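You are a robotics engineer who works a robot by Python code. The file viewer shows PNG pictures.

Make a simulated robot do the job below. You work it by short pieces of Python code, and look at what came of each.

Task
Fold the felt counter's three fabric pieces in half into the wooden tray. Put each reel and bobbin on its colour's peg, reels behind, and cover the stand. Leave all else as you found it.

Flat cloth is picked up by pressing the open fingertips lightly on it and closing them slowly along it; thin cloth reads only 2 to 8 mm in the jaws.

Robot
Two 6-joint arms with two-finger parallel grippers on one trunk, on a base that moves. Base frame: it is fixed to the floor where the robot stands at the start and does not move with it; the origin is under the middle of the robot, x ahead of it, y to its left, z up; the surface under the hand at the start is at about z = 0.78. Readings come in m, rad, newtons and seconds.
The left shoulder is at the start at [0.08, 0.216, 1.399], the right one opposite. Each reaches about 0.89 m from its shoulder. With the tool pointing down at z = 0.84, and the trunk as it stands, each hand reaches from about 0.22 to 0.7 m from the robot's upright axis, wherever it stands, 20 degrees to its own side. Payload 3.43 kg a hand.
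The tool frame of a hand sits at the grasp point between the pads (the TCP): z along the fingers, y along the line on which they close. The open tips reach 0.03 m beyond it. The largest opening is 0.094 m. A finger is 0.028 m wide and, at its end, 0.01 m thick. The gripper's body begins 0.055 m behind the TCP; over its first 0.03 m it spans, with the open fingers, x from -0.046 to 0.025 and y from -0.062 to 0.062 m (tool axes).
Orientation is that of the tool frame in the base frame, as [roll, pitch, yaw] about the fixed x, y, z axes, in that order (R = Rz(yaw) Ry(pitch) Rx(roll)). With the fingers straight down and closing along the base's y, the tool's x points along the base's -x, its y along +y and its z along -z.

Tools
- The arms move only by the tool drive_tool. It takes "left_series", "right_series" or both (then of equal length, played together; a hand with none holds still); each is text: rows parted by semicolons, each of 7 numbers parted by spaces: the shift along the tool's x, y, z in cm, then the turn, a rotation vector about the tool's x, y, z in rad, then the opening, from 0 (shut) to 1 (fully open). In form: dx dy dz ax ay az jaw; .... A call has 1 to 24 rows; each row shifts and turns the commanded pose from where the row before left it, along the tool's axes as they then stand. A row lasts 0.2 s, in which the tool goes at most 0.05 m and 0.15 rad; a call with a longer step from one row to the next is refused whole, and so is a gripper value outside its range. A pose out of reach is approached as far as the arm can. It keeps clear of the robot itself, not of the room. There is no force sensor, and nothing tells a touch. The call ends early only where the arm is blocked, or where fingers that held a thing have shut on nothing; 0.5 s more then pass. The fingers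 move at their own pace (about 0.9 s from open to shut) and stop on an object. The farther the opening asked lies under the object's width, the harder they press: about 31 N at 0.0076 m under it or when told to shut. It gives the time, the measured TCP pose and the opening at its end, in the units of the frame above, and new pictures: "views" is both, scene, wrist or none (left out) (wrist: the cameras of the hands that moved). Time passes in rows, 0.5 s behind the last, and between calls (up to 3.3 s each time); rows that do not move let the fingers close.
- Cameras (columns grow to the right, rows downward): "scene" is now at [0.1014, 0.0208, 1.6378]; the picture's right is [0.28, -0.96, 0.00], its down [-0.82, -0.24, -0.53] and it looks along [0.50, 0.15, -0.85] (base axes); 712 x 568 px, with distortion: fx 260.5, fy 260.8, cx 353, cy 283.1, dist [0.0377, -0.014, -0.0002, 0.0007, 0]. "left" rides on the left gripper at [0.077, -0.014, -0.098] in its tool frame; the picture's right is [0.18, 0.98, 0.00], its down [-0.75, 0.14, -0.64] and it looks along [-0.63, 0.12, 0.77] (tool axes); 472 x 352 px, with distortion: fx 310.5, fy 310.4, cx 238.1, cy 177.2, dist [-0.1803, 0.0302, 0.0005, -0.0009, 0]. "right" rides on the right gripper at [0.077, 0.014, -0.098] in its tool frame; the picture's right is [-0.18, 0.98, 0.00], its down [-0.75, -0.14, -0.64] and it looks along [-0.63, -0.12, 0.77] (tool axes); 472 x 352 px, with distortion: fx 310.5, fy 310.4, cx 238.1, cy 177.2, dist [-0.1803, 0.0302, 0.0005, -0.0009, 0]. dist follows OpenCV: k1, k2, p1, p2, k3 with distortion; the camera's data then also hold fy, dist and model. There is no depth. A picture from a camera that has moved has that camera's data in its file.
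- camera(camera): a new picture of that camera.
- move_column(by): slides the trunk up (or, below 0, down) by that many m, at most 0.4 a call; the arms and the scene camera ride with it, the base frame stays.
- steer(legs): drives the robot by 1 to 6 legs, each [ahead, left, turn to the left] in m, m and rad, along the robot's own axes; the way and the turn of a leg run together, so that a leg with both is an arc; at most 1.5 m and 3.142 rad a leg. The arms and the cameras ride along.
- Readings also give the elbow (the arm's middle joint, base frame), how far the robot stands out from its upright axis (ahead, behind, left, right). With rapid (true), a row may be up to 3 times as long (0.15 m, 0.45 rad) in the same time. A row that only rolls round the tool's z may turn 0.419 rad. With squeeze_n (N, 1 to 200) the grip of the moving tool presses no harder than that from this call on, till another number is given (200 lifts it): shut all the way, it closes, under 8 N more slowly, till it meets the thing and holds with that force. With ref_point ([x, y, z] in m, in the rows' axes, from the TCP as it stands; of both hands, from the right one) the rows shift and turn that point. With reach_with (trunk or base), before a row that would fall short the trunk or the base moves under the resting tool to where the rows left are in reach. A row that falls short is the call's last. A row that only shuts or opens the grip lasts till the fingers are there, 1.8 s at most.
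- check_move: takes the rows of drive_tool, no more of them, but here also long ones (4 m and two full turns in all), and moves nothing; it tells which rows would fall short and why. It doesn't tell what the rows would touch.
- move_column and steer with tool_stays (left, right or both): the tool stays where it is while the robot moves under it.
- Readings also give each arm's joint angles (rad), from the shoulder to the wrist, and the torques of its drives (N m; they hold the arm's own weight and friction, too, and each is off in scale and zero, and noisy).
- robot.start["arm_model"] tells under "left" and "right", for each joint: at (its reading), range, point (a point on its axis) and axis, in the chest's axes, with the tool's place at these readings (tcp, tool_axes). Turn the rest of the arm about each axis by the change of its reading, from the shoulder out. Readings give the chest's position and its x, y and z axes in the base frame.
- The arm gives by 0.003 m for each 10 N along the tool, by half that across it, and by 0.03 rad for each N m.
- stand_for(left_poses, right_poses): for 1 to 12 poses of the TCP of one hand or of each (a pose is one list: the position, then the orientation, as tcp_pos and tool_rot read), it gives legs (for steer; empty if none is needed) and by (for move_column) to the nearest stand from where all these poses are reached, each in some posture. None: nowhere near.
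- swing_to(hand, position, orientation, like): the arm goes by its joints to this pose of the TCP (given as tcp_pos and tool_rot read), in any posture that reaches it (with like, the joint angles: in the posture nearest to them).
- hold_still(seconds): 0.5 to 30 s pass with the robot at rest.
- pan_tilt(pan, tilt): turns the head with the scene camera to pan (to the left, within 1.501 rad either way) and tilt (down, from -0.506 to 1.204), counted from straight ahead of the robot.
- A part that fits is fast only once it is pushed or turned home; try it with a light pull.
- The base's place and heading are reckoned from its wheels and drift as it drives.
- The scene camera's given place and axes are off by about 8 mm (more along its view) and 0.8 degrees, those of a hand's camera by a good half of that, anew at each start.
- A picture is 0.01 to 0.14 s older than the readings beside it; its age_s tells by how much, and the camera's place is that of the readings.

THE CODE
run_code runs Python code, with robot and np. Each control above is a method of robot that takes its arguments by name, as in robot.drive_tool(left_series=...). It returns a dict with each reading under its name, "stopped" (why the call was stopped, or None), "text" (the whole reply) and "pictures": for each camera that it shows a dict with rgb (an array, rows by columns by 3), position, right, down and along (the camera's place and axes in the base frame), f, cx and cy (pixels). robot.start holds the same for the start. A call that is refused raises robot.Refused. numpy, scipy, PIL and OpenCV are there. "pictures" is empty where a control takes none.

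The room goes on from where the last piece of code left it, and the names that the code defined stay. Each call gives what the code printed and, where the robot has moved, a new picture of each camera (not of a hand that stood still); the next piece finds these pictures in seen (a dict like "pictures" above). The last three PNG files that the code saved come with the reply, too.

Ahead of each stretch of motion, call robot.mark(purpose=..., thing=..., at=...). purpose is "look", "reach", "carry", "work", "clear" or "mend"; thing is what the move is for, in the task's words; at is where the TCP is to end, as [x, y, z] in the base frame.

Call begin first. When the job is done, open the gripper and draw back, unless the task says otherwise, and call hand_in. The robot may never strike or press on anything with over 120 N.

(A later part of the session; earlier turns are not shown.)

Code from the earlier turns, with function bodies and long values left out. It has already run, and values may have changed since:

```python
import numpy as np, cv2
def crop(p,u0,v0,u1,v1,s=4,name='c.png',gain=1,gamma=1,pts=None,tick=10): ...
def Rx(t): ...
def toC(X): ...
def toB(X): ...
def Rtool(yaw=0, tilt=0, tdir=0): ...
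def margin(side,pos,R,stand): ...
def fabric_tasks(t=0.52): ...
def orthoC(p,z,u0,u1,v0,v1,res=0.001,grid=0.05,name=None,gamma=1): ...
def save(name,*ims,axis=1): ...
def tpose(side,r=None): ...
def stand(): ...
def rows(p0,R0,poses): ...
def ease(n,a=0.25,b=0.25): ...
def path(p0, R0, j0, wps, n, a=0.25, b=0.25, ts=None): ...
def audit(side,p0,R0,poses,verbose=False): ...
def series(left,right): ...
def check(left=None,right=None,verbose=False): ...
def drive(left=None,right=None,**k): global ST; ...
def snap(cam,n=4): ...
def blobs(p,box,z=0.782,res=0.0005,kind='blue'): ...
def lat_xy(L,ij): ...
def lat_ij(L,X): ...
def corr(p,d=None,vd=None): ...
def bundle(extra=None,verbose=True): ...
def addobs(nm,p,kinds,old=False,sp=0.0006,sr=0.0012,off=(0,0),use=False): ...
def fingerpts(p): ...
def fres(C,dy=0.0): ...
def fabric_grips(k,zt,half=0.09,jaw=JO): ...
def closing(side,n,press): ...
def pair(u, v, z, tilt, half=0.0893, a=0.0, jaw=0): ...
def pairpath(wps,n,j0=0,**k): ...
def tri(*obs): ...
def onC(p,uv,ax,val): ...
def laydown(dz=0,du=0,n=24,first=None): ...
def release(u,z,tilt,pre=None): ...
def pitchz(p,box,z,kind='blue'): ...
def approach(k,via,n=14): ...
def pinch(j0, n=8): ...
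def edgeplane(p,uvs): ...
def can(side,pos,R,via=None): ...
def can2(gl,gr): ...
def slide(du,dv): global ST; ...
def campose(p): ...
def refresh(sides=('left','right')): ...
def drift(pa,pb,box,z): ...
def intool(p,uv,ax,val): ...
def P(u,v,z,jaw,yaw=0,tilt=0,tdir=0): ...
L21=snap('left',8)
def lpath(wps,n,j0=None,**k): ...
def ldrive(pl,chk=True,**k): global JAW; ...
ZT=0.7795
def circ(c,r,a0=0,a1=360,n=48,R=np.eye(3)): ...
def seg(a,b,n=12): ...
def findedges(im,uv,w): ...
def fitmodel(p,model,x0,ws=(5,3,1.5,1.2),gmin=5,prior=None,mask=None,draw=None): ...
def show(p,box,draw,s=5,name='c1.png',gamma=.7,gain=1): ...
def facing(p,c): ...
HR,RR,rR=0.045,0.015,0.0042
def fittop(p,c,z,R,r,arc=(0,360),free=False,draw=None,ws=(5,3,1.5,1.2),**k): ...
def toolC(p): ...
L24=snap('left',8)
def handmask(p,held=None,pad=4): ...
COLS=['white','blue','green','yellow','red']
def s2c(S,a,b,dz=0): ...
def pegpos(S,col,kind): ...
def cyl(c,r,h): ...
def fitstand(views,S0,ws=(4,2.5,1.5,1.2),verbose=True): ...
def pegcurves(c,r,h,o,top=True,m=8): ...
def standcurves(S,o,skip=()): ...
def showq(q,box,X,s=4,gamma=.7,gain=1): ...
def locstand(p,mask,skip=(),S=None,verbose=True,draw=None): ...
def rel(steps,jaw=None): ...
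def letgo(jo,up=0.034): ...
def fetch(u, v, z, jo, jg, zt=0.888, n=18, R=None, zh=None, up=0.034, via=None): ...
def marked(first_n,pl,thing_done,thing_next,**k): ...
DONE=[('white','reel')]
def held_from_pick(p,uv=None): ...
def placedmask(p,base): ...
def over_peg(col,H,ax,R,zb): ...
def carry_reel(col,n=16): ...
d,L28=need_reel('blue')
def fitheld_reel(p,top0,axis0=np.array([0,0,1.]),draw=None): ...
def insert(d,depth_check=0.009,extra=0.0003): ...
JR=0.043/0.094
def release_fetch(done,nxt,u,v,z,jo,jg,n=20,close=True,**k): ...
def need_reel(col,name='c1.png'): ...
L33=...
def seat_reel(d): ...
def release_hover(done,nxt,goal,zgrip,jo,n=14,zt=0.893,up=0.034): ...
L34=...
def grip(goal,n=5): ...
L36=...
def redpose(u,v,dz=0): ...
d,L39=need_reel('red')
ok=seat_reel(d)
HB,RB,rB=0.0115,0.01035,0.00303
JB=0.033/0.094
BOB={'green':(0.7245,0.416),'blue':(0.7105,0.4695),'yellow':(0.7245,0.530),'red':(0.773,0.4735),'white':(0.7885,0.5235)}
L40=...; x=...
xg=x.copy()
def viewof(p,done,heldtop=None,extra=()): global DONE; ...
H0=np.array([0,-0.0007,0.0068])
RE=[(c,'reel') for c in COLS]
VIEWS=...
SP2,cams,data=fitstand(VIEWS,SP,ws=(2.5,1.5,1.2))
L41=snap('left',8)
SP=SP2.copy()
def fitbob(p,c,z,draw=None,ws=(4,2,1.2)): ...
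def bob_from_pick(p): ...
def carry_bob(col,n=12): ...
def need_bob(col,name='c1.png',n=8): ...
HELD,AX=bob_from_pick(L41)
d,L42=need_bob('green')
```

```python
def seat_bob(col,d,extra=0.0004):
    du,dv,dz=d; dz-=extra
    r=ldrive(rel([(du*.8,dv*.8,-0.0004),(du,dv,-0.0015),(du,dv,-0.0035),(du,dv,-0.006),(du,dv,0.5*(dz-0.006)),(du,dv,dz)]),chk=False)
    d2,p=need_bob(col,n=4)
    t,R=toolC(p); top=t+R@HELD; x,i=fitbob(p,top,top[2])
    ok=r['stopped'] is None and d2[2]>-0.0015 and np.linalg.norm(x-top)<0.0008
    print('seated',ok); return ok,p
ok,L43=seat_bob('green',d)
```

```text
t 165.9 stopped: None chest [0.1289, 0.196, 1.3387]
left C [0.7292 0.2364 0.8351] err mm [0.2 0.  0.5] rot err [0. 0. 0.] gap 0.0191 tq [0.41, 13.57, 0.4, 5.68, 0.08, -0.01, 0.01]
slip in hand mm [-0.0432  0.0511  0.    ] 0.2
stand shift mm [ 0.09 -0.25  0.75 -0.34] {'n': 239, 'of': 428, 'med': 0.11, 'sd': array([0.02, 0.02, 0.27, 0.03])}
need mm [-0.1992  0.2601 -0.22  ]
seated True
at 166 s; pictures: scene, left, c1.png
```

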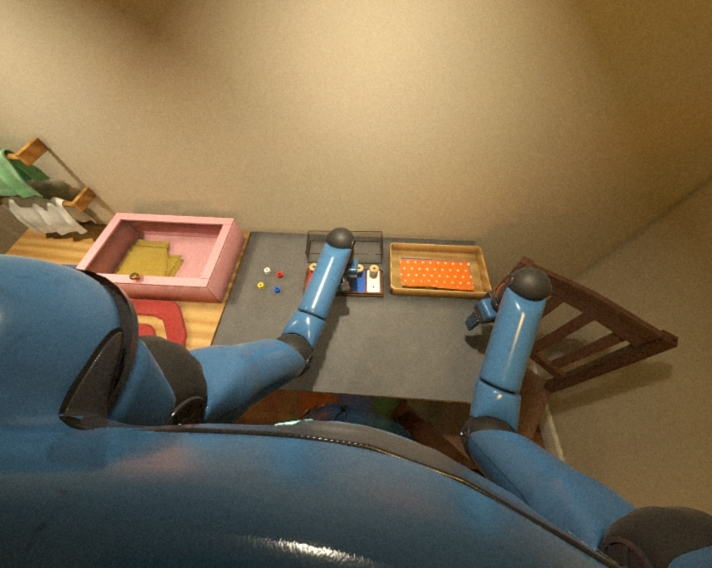

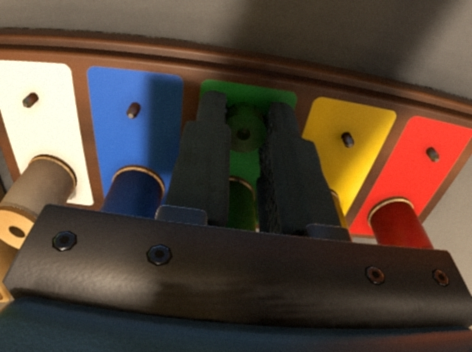

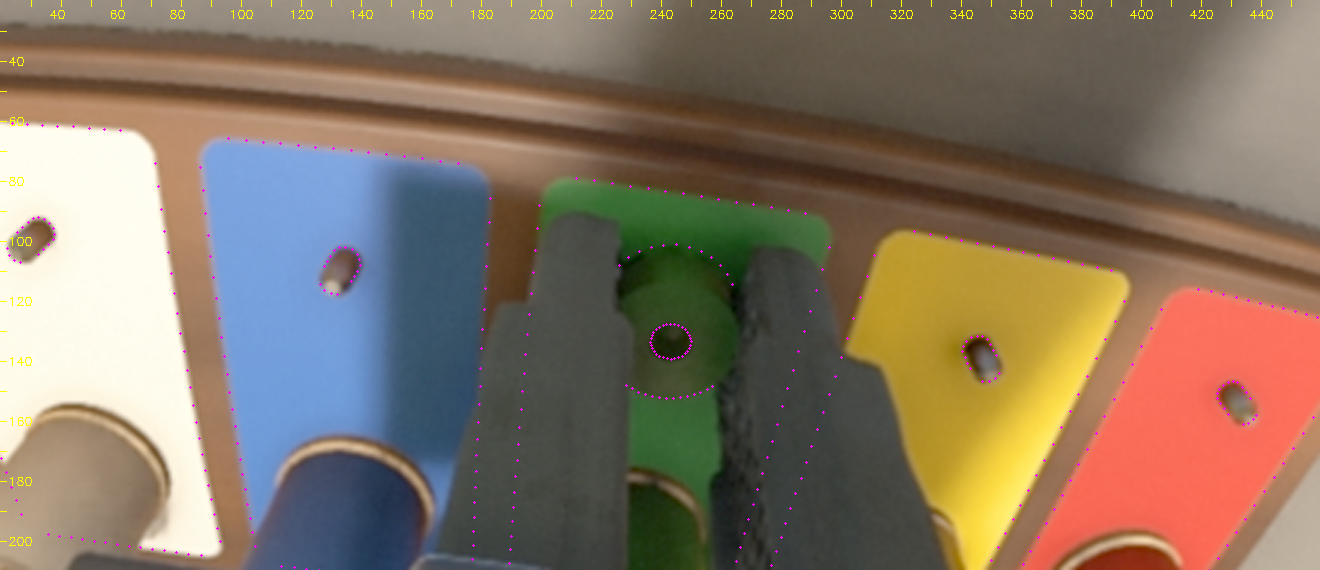

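```python
def next_bob(done,col,n=14,m=13):
    global HELD,AX
    p,R0=tpose('left'); c=toC(p); u,v=BOB[col]; R=Rtool(); zt=c[2]+0.024
    robot.mark(purpose='clear',thing=done+' bobbin',at=(p+[0,0,0.02]).tolist())
    ldrive([(p,R0,JB)],chk=False); DONE.append((done,'bobbin'))
    v2=max(0.40,v-0.06); v1=min(c[1]+0.04,0.5*(c[1]+v2))
    wps=[(p+[0,0,0.019],R0,JB),P(c[0]-0.001,v1,zt,JB),P(min(c[0]-0.003,u+0.003) if u<0.74 else c[0]+0.002,v2,zt,JB),P(u,v+0.0006,0.836,JB)]
    f=(v2-v1)/(v-c[1]+0.02)
    robot.mark(purpose='reach',thing=col+' bobbin',at=toB([u,v,0.812]).tolist())
    r=ldrive(path(p,R0,JB,wps,n,a=0.15,b=0.25,ts=[0,0.18,0.34,0.34+0.05+0.45*f,1]))
    q=snap('left',6); D=[]
    x,i=fittop(q,[u,v],ZT+HB,RB,rB,draw=D); print(col,x,i); show(q,(0,0,472,250),D,s=2,gamma=.6,name='c2.png')
    if r['stopped'] or i['n']<55 or i['med']>0.3: print('not found'); return None
    r=grip(P(x[0],x[1]+0.0006,0.8122,JB))
    q=snap('left',6)
    if r['stopped'] or not 0.017<r['left_finger_gap']<0.022: print('no grip'); return None
    HELD,AX=bob_from_pick(q)
    r=carry_bob(col,m)
    if r['stopped']: return None
    return need_bob(col)[0]
d=next_bob('green','blue',14,15)
```

```text
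t 166.7 stopped: None chest [0.1286, 0.1959, 1.3388]
left C [0.728  0.2361 0.8348] err mm [-1.2 -0.2 -0.3] rot err [0. 0. 0.] gap 0.0331 tq [0.56, 13.97, 0.51, 5.44, -0.06, -0.07, 0.04]
left rows 14 step 0.046 turn 0.002 D 0.547 j6 -1.907 j7 0.28 elbow z 0.994
t 169.8 stopped: None chest [0.1288, 0.1961, 1.3388]
left C [0.7111 0.4701 0.8367] err mm [1.1 0.1 0.7] rot err [0.002 0.003 0.002] gap 0.0331 tq [0.93, 13.35, 0.36, 5.17, -0.17, 0.04, 0.0]
blue [0.7104 0.4701 0.791 ] {'n': 68, 'of': 68, 'med': 0.14, 'sd': array([0.04, 0.04, 0.01])}
left rows 6 step 0.007 turn 0.001 D 0.543 j6 -1.822 j7 0.25 elbow z 0.995
t 172.2 stopped: None chest [0.1287, 0.196, 1.3388]
left C [0.7103 0.4703 0.8119] err mm [-0.2 -0.4 -0.3] rot err [ 0.002 -0.004 -0.005] gap 0.0191 tq [0.45, 12.72, 0.54, 5.37, -0.06, -0.02, 0.01]
held top in tool [-0.521  -0.6447 20.6964] {'n': 46, 'of': 46, 'med': 0.17, 'sd': array([0.05, 0.05])}
left rows 15 step 0.063 turn 0.000 D 0.557 j6 -1.888 j7 0.38 elbow z 0.994
Traceback (most recent call last):
  File "code72", line 19, in next_bob
    r=carry_bob(col,m)
  File "code70", line 14, in carry_bob
    return ldrive(lpath(wps,n,a=0.25,b=0.35,ts=[0,0.18,0.4,0.72,1]))
  File "code45", line 9, in ldrive
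    r=drive(pl,None,**k); JAW=pl[-1][2]; return r
  File "code9", line 50, in drive
    r=robot.drive_tool(**series(left,right),**k); ST=r
Refused: row 8 steps farther than a row can; nothing moved
at 172 s; pictures: scene, left, c2.png
```

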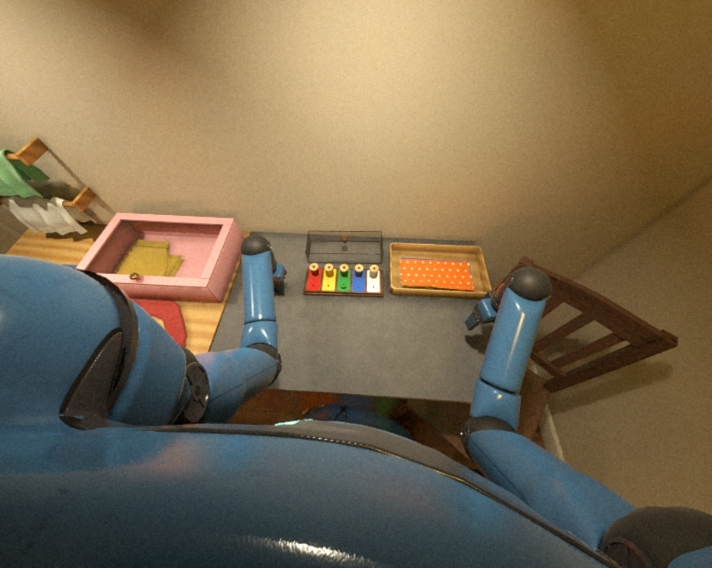

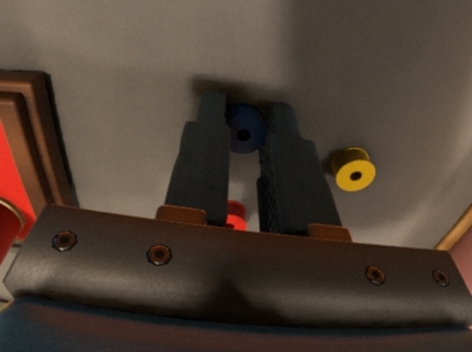

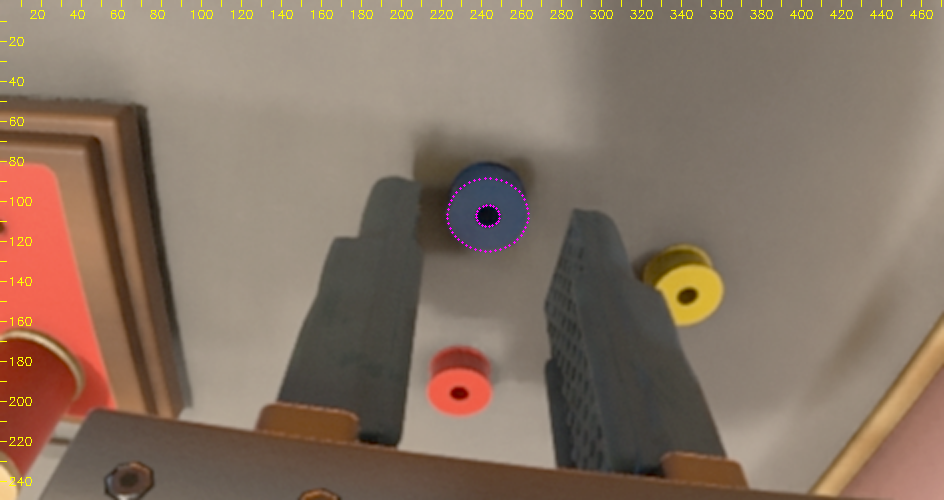

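```python
def timed(p0,wps,vmax=0.032,slow=(2.2,1.5)):
    Ps=np.array([p0]+[w[0] for w in wps]); L=np.linalg.norm(np.diff(Ps,axis=0),axis=1)/vmax
    L[0]=max(L[0]*slow[0],1.6); L[-1]=max(L[-1]*slow[1],1.6); L[1:-1]=np.maximum(L[1:-1],1.3)
    return np.r_[0,np.cumsum(L)]/L.sum(),int(min(24,np.ceil(L.sum()*1.25)))
def carry_bob(col,n=None):
    p,R=tpose('left'); c=toC(p); b=pegpos(SP,col,'bobbin'); b[2]+=0.0115; e=toC(toB(b)-R@(HELD+AX*HB)); zt=e[2]+0.010
    robot.mark(purpose='carry',thing=col+' bobbin',at=toB(e-[0,0,0.012]).tolist())
    if c[0]>0.74: w1=[0.7*c[0]+0.3*e[0],c[1]-0.012,c[2]+0.026]; w2=[e[0]+0.006,max(0.405,c[1]-0.085),zt]
    else: w1=[c[0],c[1]-0.004,c[2]+0.024]; w2=[0.7*c[0]+0.3*e[0],c[1]-0.05,zt]
    wps=[(toB(w1),R,0),(toB(w2),R,0),(toB([e[0]-0.001,e[1]+0.028,zt-0.002]),R,0),(toB(e),R,0)]
    ts,n=timed(p,wps)
    return ldrive(lpath(wps,n,a=0.2,b=0.25,ts=ts))
r=carry_bob('blue'); d,L44=need_bob('blue')
```

```text
left rows 15 step 0.032 turn 0.000 D 0.557 j6 -1.892 j7 0.38 elbow z 0.994
t 176.4 stopped: None chest [0.1287, 0.196, 1.3388]
left C [0.7293 0.1866 0.8475] err mm [0.  1.5 1.1] rot err [0. 0. 0.] gap 0.0191 tq [0.84, 15.38, 0.29, 5.02, -0.01, 0.05, -0.02]
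slip in hand mm [ 0.1077 -0.075   0.    ] 0.22
stand shift mm [ 0.29  0.26  1.01 -0.73] {'n': 192, 'of': 411, 'med': 0.1, 'sd': array([0.03, 0.03, 0.35, 0.05])}
need mm [  0.7312  -1.4146 -13.2737]
at 176 s; pictures: scene, left, c1.png
```

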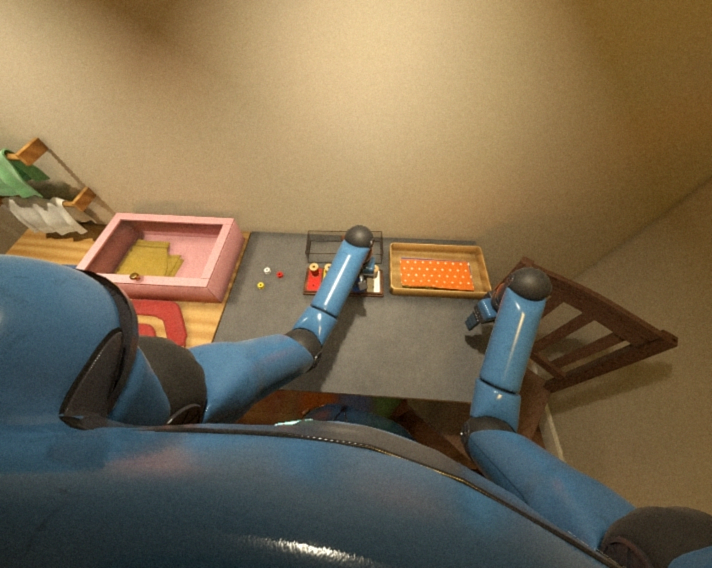

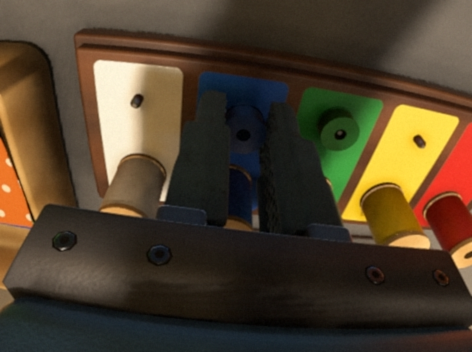

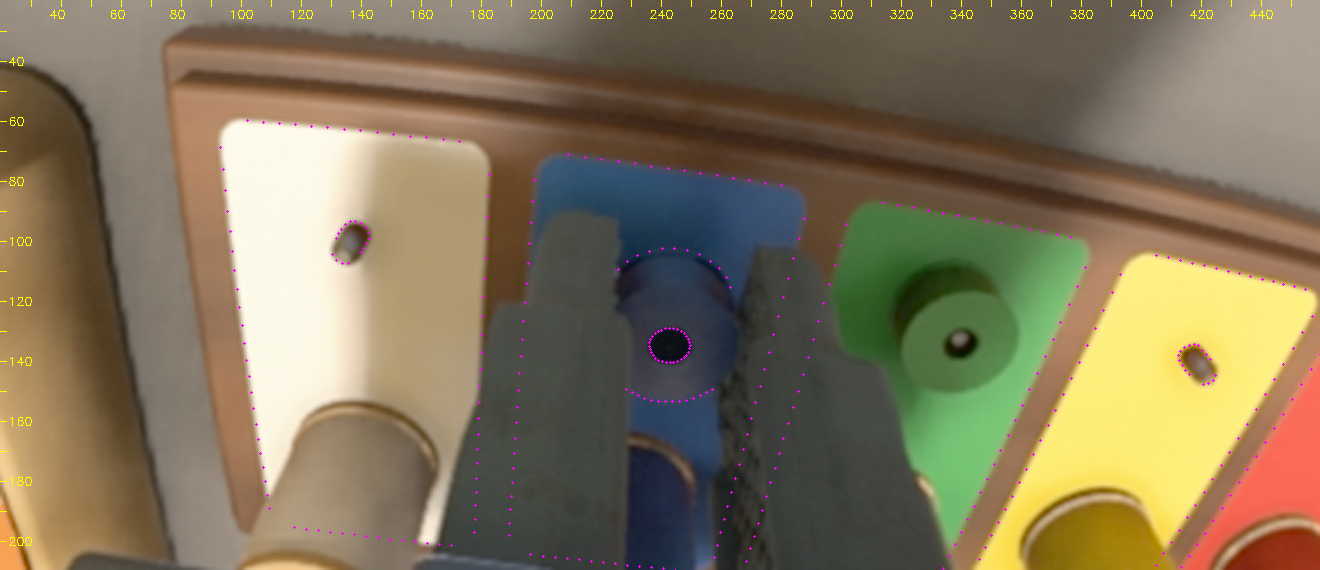

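```python
def next_bob(done,col):
    global HELD,AX
    p,R0=tpose('left'); c=toC(p); u,v=BOB[col]; zt=c[2]+0.025
    robot.mark(purpose='clear',thing=done+' bobbin',at=(p+[0,0,0.02]).tolist())
    ldrive([(p,R0,JB)],chk=False); DONE.append((done,'bobbin'))
    v2=max(0.405,v-0.075); v1=min(c[1]+0.035,0.5*(c[1]+v2))
    wps=[(p+[0,0,0.019],R0,JB),P(c[0]-0.001,v1,zt,JB),P(c[0]-0.002 if u<0.74 else c[0]+0.005,v2,zt,JB),P(u,v+0.0006,0.836,JB)]
    ts,n=timed(p,wps,vmax=0.036,slow=(2.2,1.3))
    robot.mark(purpose='reach',thing=col+' bobbin',at=toB([u,v,0.812]).tolist())
    r=ldrive(path(p,R0,JB,wps,n,a=0.15,b=0.25,ts=ts))
    q=snap('left',6); D=[]
    x,i=fittop(q,[u,v],ZT+HB,RB,rB,draw=D); print(col,x,i); show(q,(0,0,472,250),D,s=2,gamma=.6,name='c2.png')
    if r['stopped'] or i['n']<55 or i['med']>0.3: print('not found'); return None
    r=grip(P(x[0],x[1]+0.0006,0.8122,JB))
    q=snap('left',6)
    if r['stopped'] or not 0.017<r['left_finger_gap']<0.022: print('no grip'); return None
    HELD,AX=bob_from_pick(q)
    r=carry_bob(col)
    if r['stopped']: return None
    return need_bob(col)[0]
ok,L45=seat_bob('blue',d)
crop(L45,170,60,320,200,s=4,name='c3.png',gamma=.45)
if ok: d=next_bob('blue','white')
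```

```text
t 178.0 stopped: None chest [0.1288, 0.1961, 1.3388]
left C [0.7297 0.185  0.8342] err mm [-0.3 -0.2  0.4] rot err [-0.002  0.    -0.   ] gap 0.0191 tq [0.04, 15.05, 0.22, 5.19, -0.14, -0.11, 0.09]
slip in hand mm [ 0.1908 -0.0045  0.    ] 0.19
stand shift mm [ 0.31 -0.66  1.03  0.09] {'n': 177, 'of': 411, 'med': 0.09, 'sd': array([0.03, 0.03, 0.34, 0.04])}
need mm [ 0.1113 -0.7206  0.8166]
seated True
t 178.7 stopped: None chest [0.1288, 0.196, 1.3388]
left C [0.73   0.1849 0.8338] err mm [ 0.3 -0.1 -0.4] rot err [ 0.002 -0.     0.   ] gap 0.0331 tq [0.38, 14.69, 0.43, 5.86, -0.04, -0.07, 0.04]
left rows 16 step 0.037 turn 0.005 D 0.606 j6 -1.891 j7 0.38 elbow z 0.999
t 182.4 stopped: None chest [0.1288, 0.1962, 1.3388]
left C [0.7872 0.5252 0.836 ] err mm [-1.3  1.1  0. ] rot err [0.    0.005 0.003] gap 0.0331 tq [0.33, 16.62, 0.43, 5.66, -0.15, -0.05, 0.08]
white [0.7886 0.5236 0.791 ] {'n': 68, 'of': 68, 'med': 0.09, 'sd': array([0.03, 0.03, 0.01])}
left rows 6 step 0.007 turn 0.002 D 0.618 j6 -1.683 j7 0.31 elbow z 1.040
t 185.0 stopped: None chest [0.1289, 0.1961, 1.3388]
left C [0.7894 0.5236 0.8121] err mm [ 0.7 -0.6 -0.1] rot err [ 0.    -0.002 -0.004] gap 0.0191 tq [0.58, 17.55, 0.6, 5.67, -0.07, -0.1, 0.03]
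held top in tool [-0.6263 -0.559  20.7714] {'n': 46, 'of': 46, 'med': 0.11, 'sd': array([0.04, 0.04])}
left rows 19 step 0.036 turn 0.000 D 0.615 j6 -1.878 j7 0.48 elbow z 1.000
t 189.1 stopped: None chest [0.1289, 0.1959, 1.3388]
left C [0.7312 0.1323 0.8473] err mm [ 0.5 -0.7  0.8] rot err [-0.  0.  0.] gap 0.0187 tq [0.53, 15.67, 0.2, 5.93, -0.03, -0.05, -0.01]
slip in hand mm [ 0.0087 -0.0946  0.    ] 0.22
stand shift mm [-0.   -0.91  0.97 -0.43] {'n': 112, 'of': 394, 'med': 0.06, 'sd': array([0.06, 0.1 , 0.59, 0.13])}
need mm [  0.0696  -0.2065 -12.7825]
at 189 s; pictures: scene, left, c3.png, c2.png, c1.png
```

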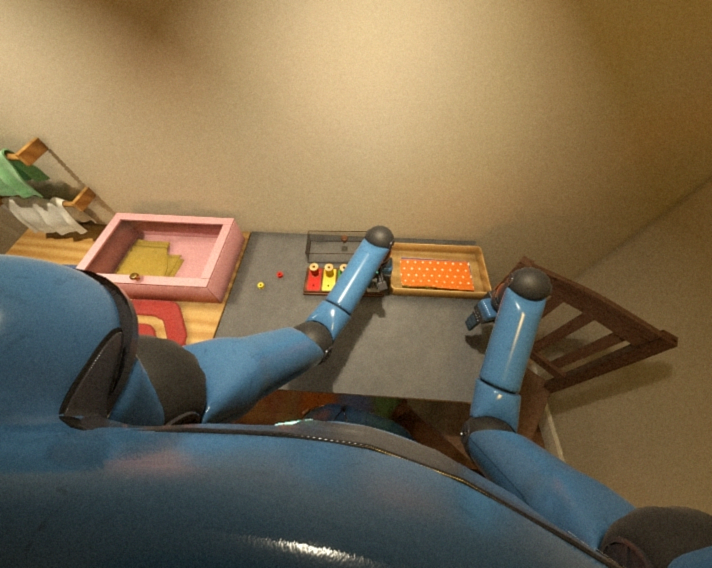

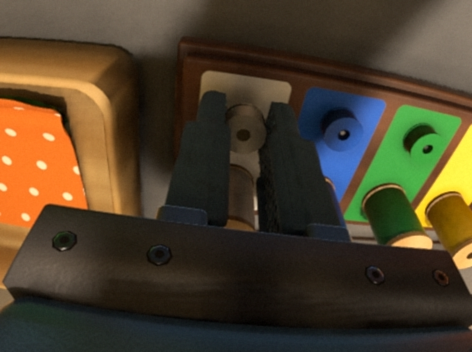

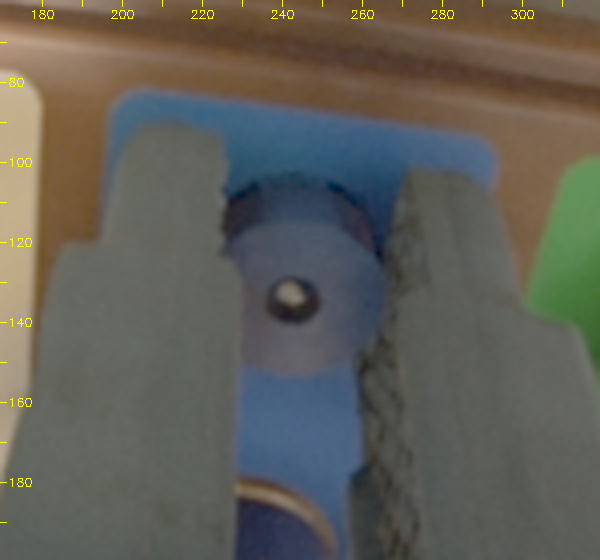

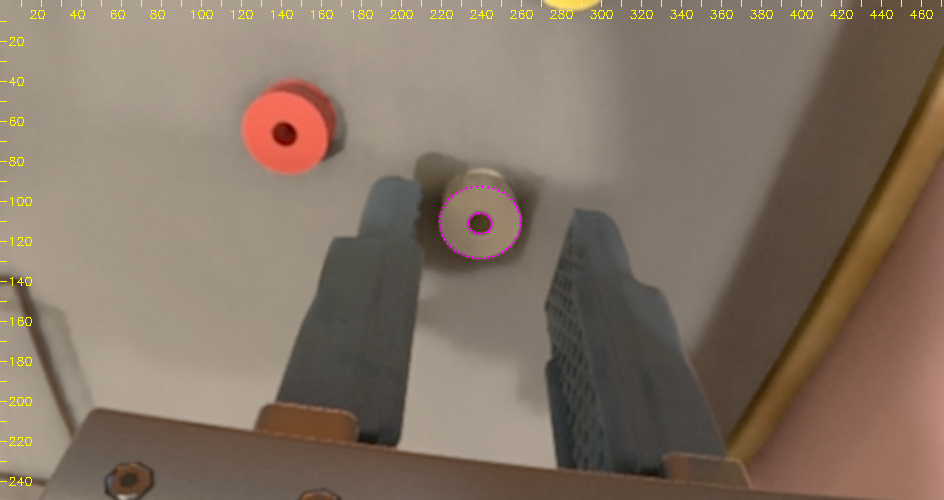

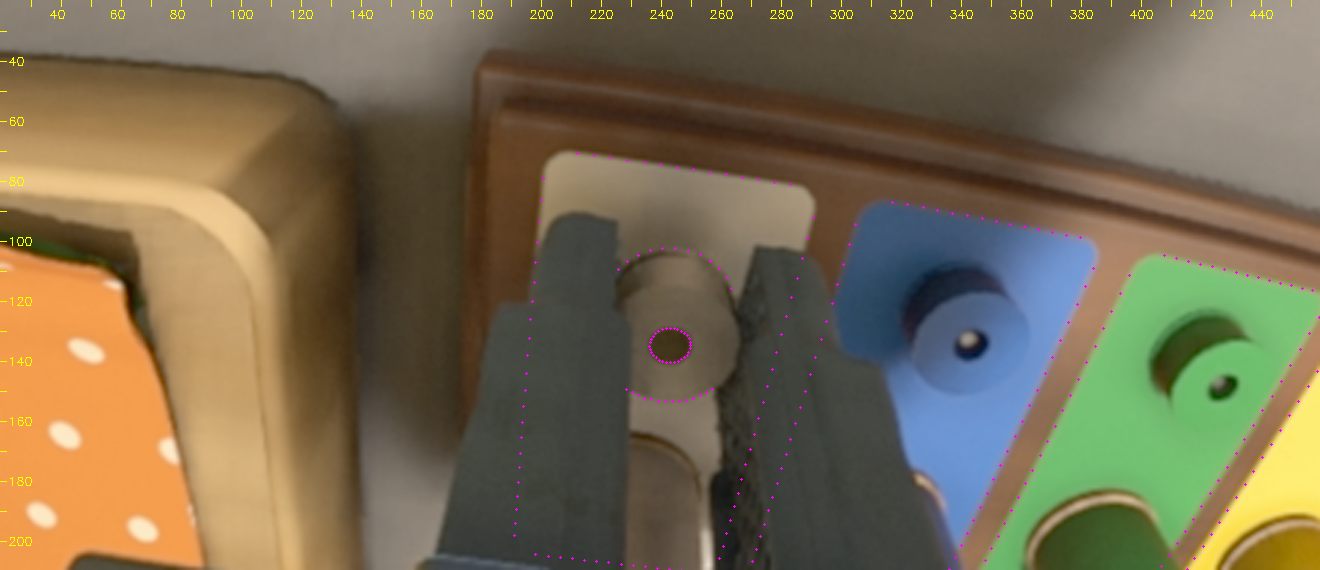

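```python
ok,L46=seat_bob('white',d,extra=0.0001)
crop(L46,170,60,320,200,s=4,name='c3.png',gamma=.45)
if ok: d=next_bob('white','yellow')
```

```text
t 190.6 stopped: None chest [0.1289, 0.196, 1.3388]
left C [0.7315 0.1324 0.8346] err mm [0.2 0.3 0.2] rot err [0. 0. 0.] gap 0.0187 tq [0.45, 15.24, 0.35, 5.66, 0.0, 0.02, 0.02]
slip in hand mm [ 0.0752 -0.0327  0.    ] 0.26
stand shift mm [ 0.07  0.03  1.23 -0.81] {'n': 100, 'of': 394, 'med': 0.06, 'sd': array([0.07, 0.12, 0.56, 0.14])}
need mm [-0.2772  0.487  -0.3776]
seated True
t 191.4 stopped: None chest [0.1287, 0.1959, 1.3388]
left C [0.7313 0.1323 0.8341] err mm [-0.2 -0.1 -0.5] rot err [0. 0. 0.] gap 0.0328 tq [0.87, 16.39, 0.27, 5.47, -0.08, -0.07, 0.02]
left rows 18 step 0.035 turn 0.003 D 0.581 j6 -1.893 j7 0.48 elbow z 0.999
t 195.4 stopped: None chest [0.1287, 0.1962, 1.3388]
left C [0.7223 0.5312 0.8354] err mm [-1.1  0.6 -0.6] rot err [ 0.    -0.002  0.005] gap 0.0328 tq [0.17, 14.4, 0.15, 5.51, -0.19, -0.01, 0.04]
yellow [0.7244 0.5311 0.791 ] {'n': 68, 'of': 68, 'med': 0.1, 'sd': array([0.04, 0.03, 0.01])}
left rows 6 step 0.006 turn 0.002 D 0.569 j6 -1.780 j7 0.37 elbow z 1.007
t 197.7 stopped: None chest [0.1288, 0.1961, 1.3388]
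left C [0.7248 0.5312 0.812 ] err mm [ 0.4 -0.6 -0.2] rot err [-0.     0.002 -0.004] gap 0.0191 tq [0.13, 14.64, 0.74, 5.22, -0.08, 0.02, 0.06]
held top in tool [-0.0025 -0.554  20.7235] {'n': 46, 'of': 46, 'med': 0.17, 'sd': array([0.04, 0.05])}
left rows 13 step 0.032 turn 0.000 D 0.567 j6 -1.888 j7 0.37 elbow z 0.998
t 200.6 stopped: None chest [0.1288, 0.196, 1.3388]
left C [0.7267 0.2888 0.8465] err mm [-0.4 -0.2  0.1] rot err [ 0. -0.  0.] gap 0.0191 tq [0.18, 13.64, 0.33, 5.44, 0.0, 0.0, 0.05]
slip in hand mm [-0.0296 -0.0419  0.    ] 0.18
stand shift mm [ 0.12 -0.7   0.31 -0.23] {'n': 167, 'of': 377, 'med': 0.08, 'sd': array([0.03, 0.03, 0.35, 0.05])}
need mm [  1.0035  -0.6862 -11.7658]
at 201 s; pictures: scene, left, c3.png, c2.png, c1.png
```

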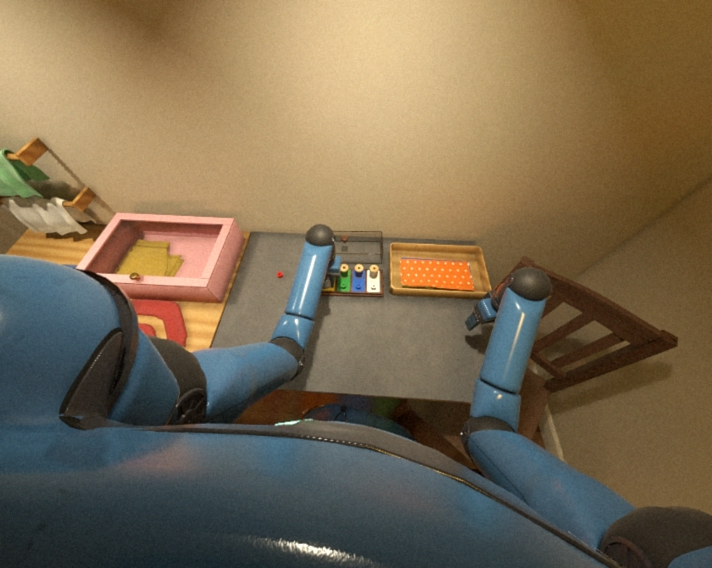

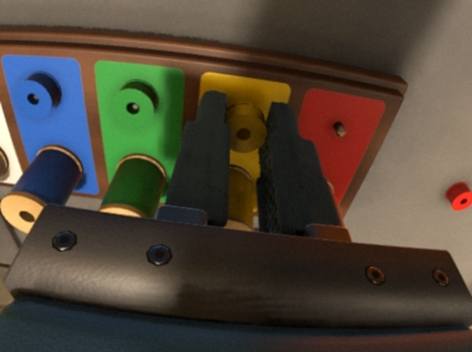

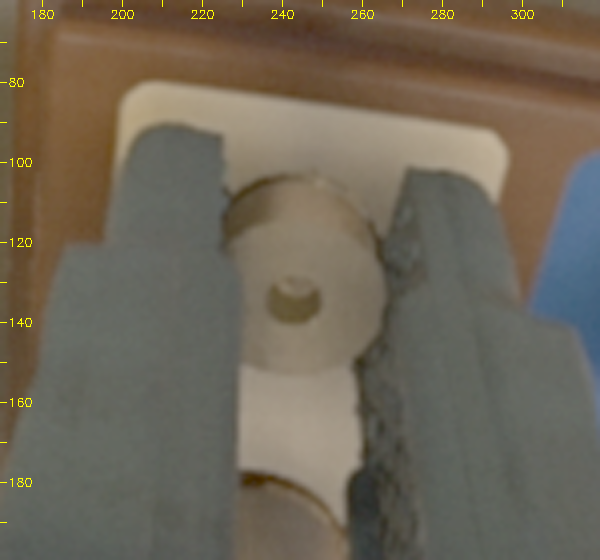

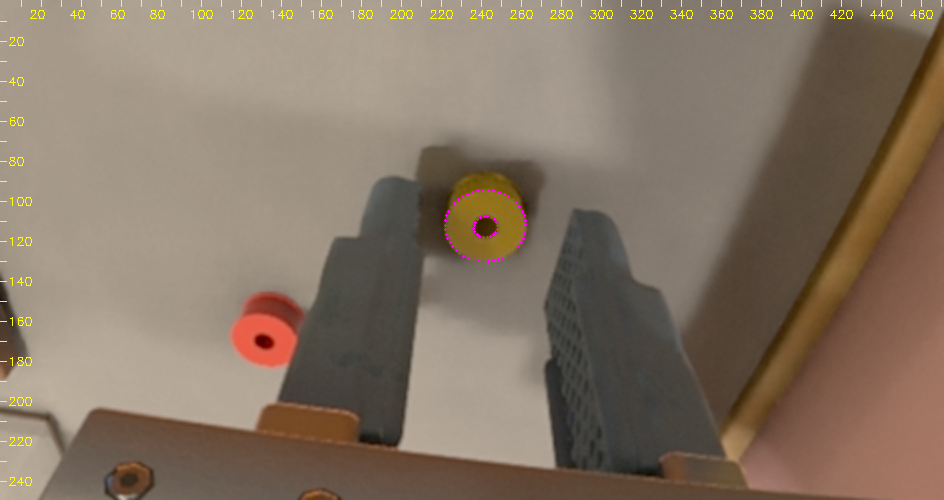

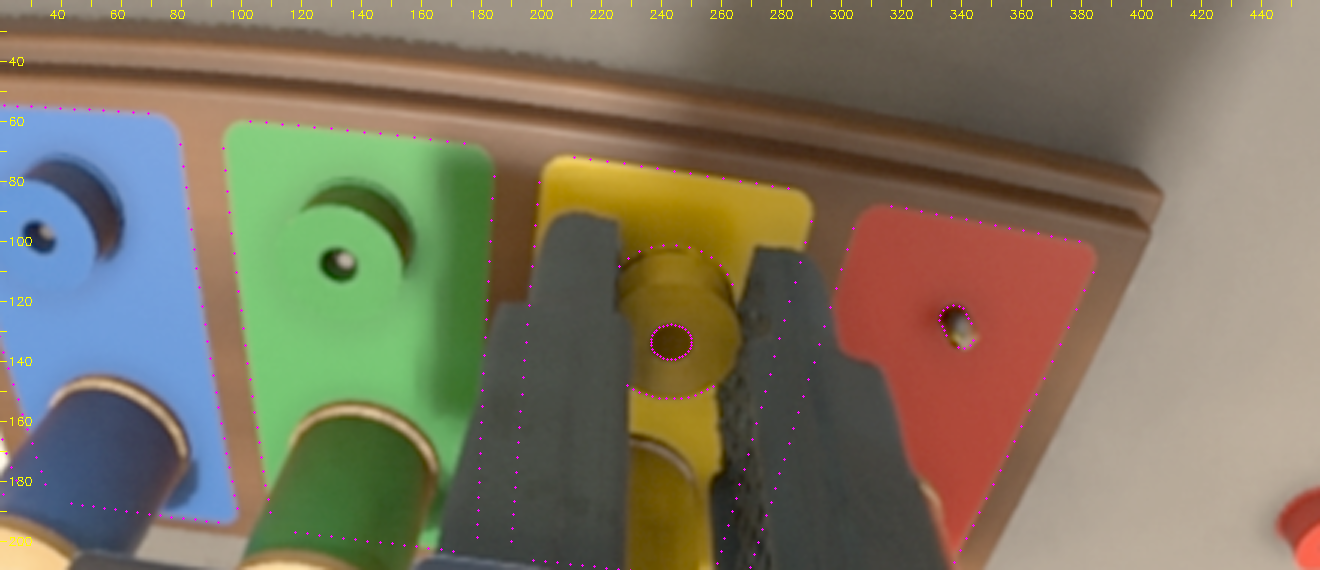

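```python
ok,L47=seat_bob('yellow',d,extra=0.0003)
crop(L47,170,60,320,200,s=4,name='c3.png',gamma=.45)
if ok: d=next_bob('yellow','red')
```

```text
t 202.0 stopped: None chest [0.1289, 0.196, 1.3388]
left C [0.7279 0.2885 0.8352] err mm [0.3 0.4 0.8] rot err [0. 0. 0.] gap 0.0191 tq [0.39, 12.82, 0.55, 5.74, -0.1, -0.01, 0.01]
slip in hand mm [-0.0004 -0.029   0.    ] 0.15
stand shift mm [ 0.04  0.01  0.2  -0.08] {'n': 147, 'of': 377, 'med': 0.08, 'sd': array([0.03, 0.03, 0.35, 0.05])}
need mm [-0.4022  0.2175 -0.4106]
seated True
t 202.8 stopped: None chest [0.1287, 0.1959, 1.3388]
left C [0.7269 0.2884 0.835 ] err mm [-1.  -0.1 -0.2] rot err [0. 0. 0.] gap 0.0331 tq [0.14, 13.07, 0.36, 5.25, -0.01, -0.07, 0.04]
left rows 11 step 0.033 turn 0.002 D 0.581 j6 -1.897 j7 0.22 elbow z 0.999
t 205.4 stopped: None chest [0.1288, 0.1961, 1.3388]
left C [0.7737 0.4748 0.8351] err mm [ 0.7  0.7 -0.9] rot err [-0.002  0.004 -0.003] gap 0.0331 tq [0.44, 15.81, 0.44, 5.62, -0.21, 0.01, 0.07]
red [0.7735 0.4732 0.791 ] {'n': 67, 'of': 68, 'med': 0.1, 'sd': array([0.04, 0.04, 0.01])}
left rows 6 step 0.006 turn 0.002 D 0.594 j6 -1.733 j7 0.23 elbow z 1.022
t 207.7 stopped: None chest [0.1286, 0.1959, 1.3388]
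left C [0.7741 0.4733 0.8127] err mm [ 0.6 -0.6  0.5] rot err [-0.    -0.005  0.005] gap 0.0195 tq [0.45, 15.84, 0.34, 5.35, -0.1, -0.04, 0.04]
held top in tool [ 0.7141 -0.6964 21.3822] {'n': 44, 'of': 46, 'med': 0.22, 'sd': array([0.06, 0.05])}
left rows 9 step 0.034 turn 0.000 D 0.589 j6 -1.882 j7 0.22 elbow z 0.997
t 209.8 stopped: None chest [0.1289, 0.1959, 1.3388]
left C [0.7253 0.3411 0.8469] err mm [-0.8 -0.  -0.2] rot err [-0.     0.001 -0.002] gap 0.0191 tq [1.39, 12.45, 0.53, 5.78, 0.0, 0.02, 0.06]
slip in hand mm [-0.1709 -0.0307  0.    ] 0.15
stand shift mm [ 0.13 -0.67  0.06 -0.53] {'n': 118, 'of': 360, 'med': 0.07, 'sd': array([0.07, 0.08, 0.53, 0.13])}
need mm [  1.5207  -0.7333 -11.7811]
at 210 s; pictures: scene, left, c3.png, c2.png, c1.png
```

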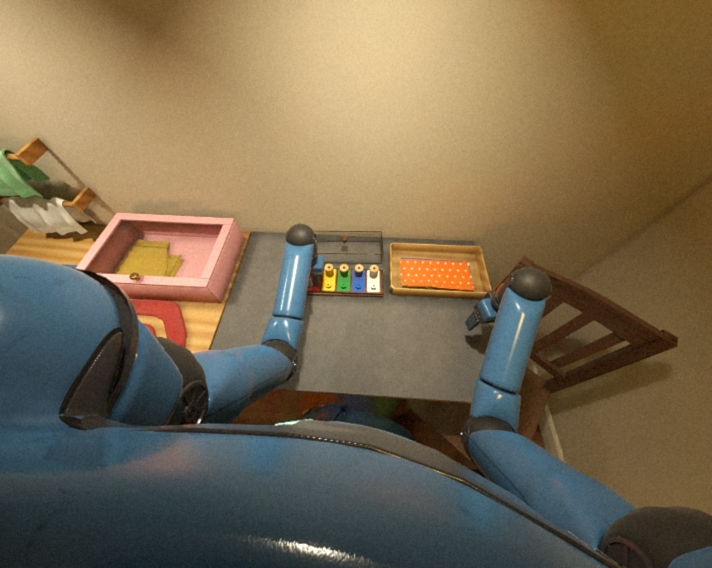

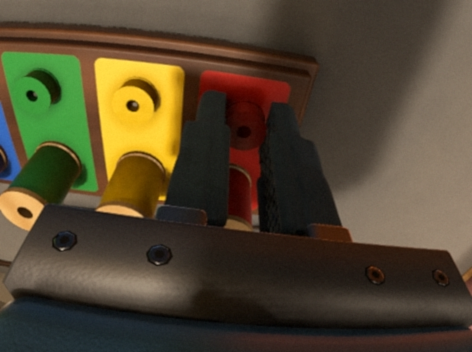

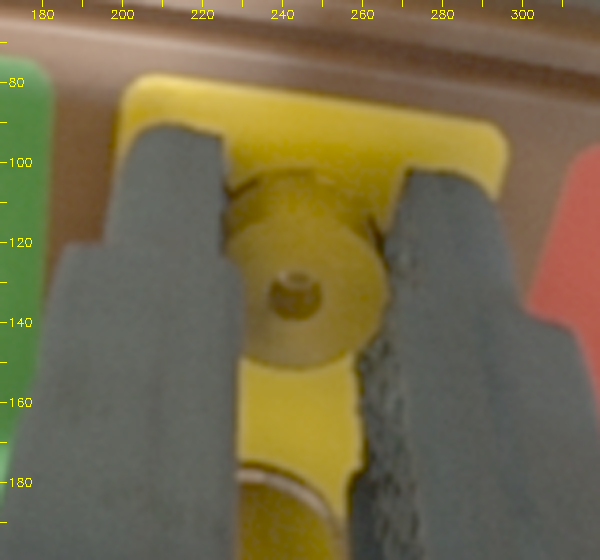

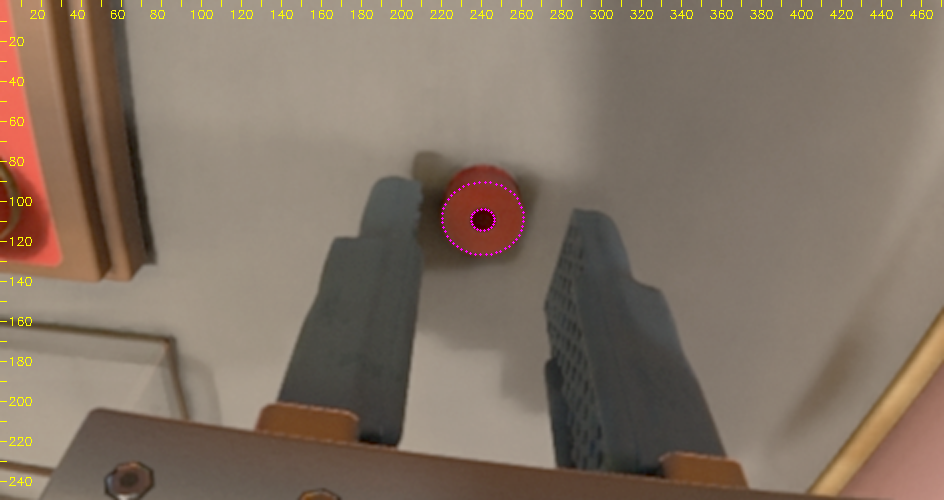

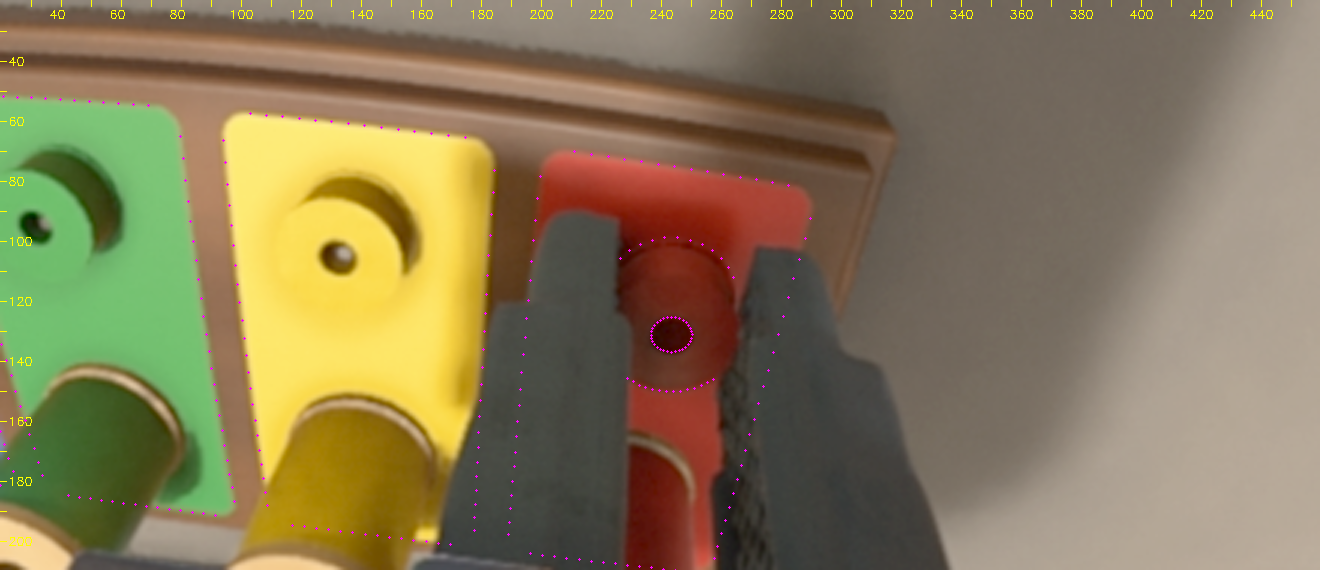

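```python
d[0]=0.0013
ok,L48=seat_bob('red',d,extra=0.0003)
crop(L48,170,60,320,200,s=4,name='c3.png',gamma=.45)
save('c2.png',crop(L40,110,20,200,110,s=8,name=None,gamma=.6),crop(L44,60,15,150,105,s=8,name=None,gamma=.6))
save('c1.png',crop(L34,90,0,180,90,s=8,name=None,gamma=.6),crop(L39,60,150,150,240,s=8,name=None,gamma=.6))
```

```text
t 211.3 stopped: None chest [0.1289, 0.196, 1.3388]
left C [0.7272 0.3404 0.835 ] err mm [0.5 0.  0.2] rot err [-0.    -0.     0.002] gap 0.0191 tq [0.53, 12.27, 0.48, 5.75, 0.0, 0.01, 0.02]
slip in hand mm [0.1295 0.0731 0.    ] 0.27
stand shift mm [ 0.1   0.2  -0.05 -0.11] {'n': 96, 'of': 360, 'med': 0.05, 'sd': array([0.09, 0.11, 0.52, 0.19])}
need mm [-0.5885  0.6245  0.3836]
seated True
at 211 s; pictures: scene, left, c3.png, c2.png, c1.png
```

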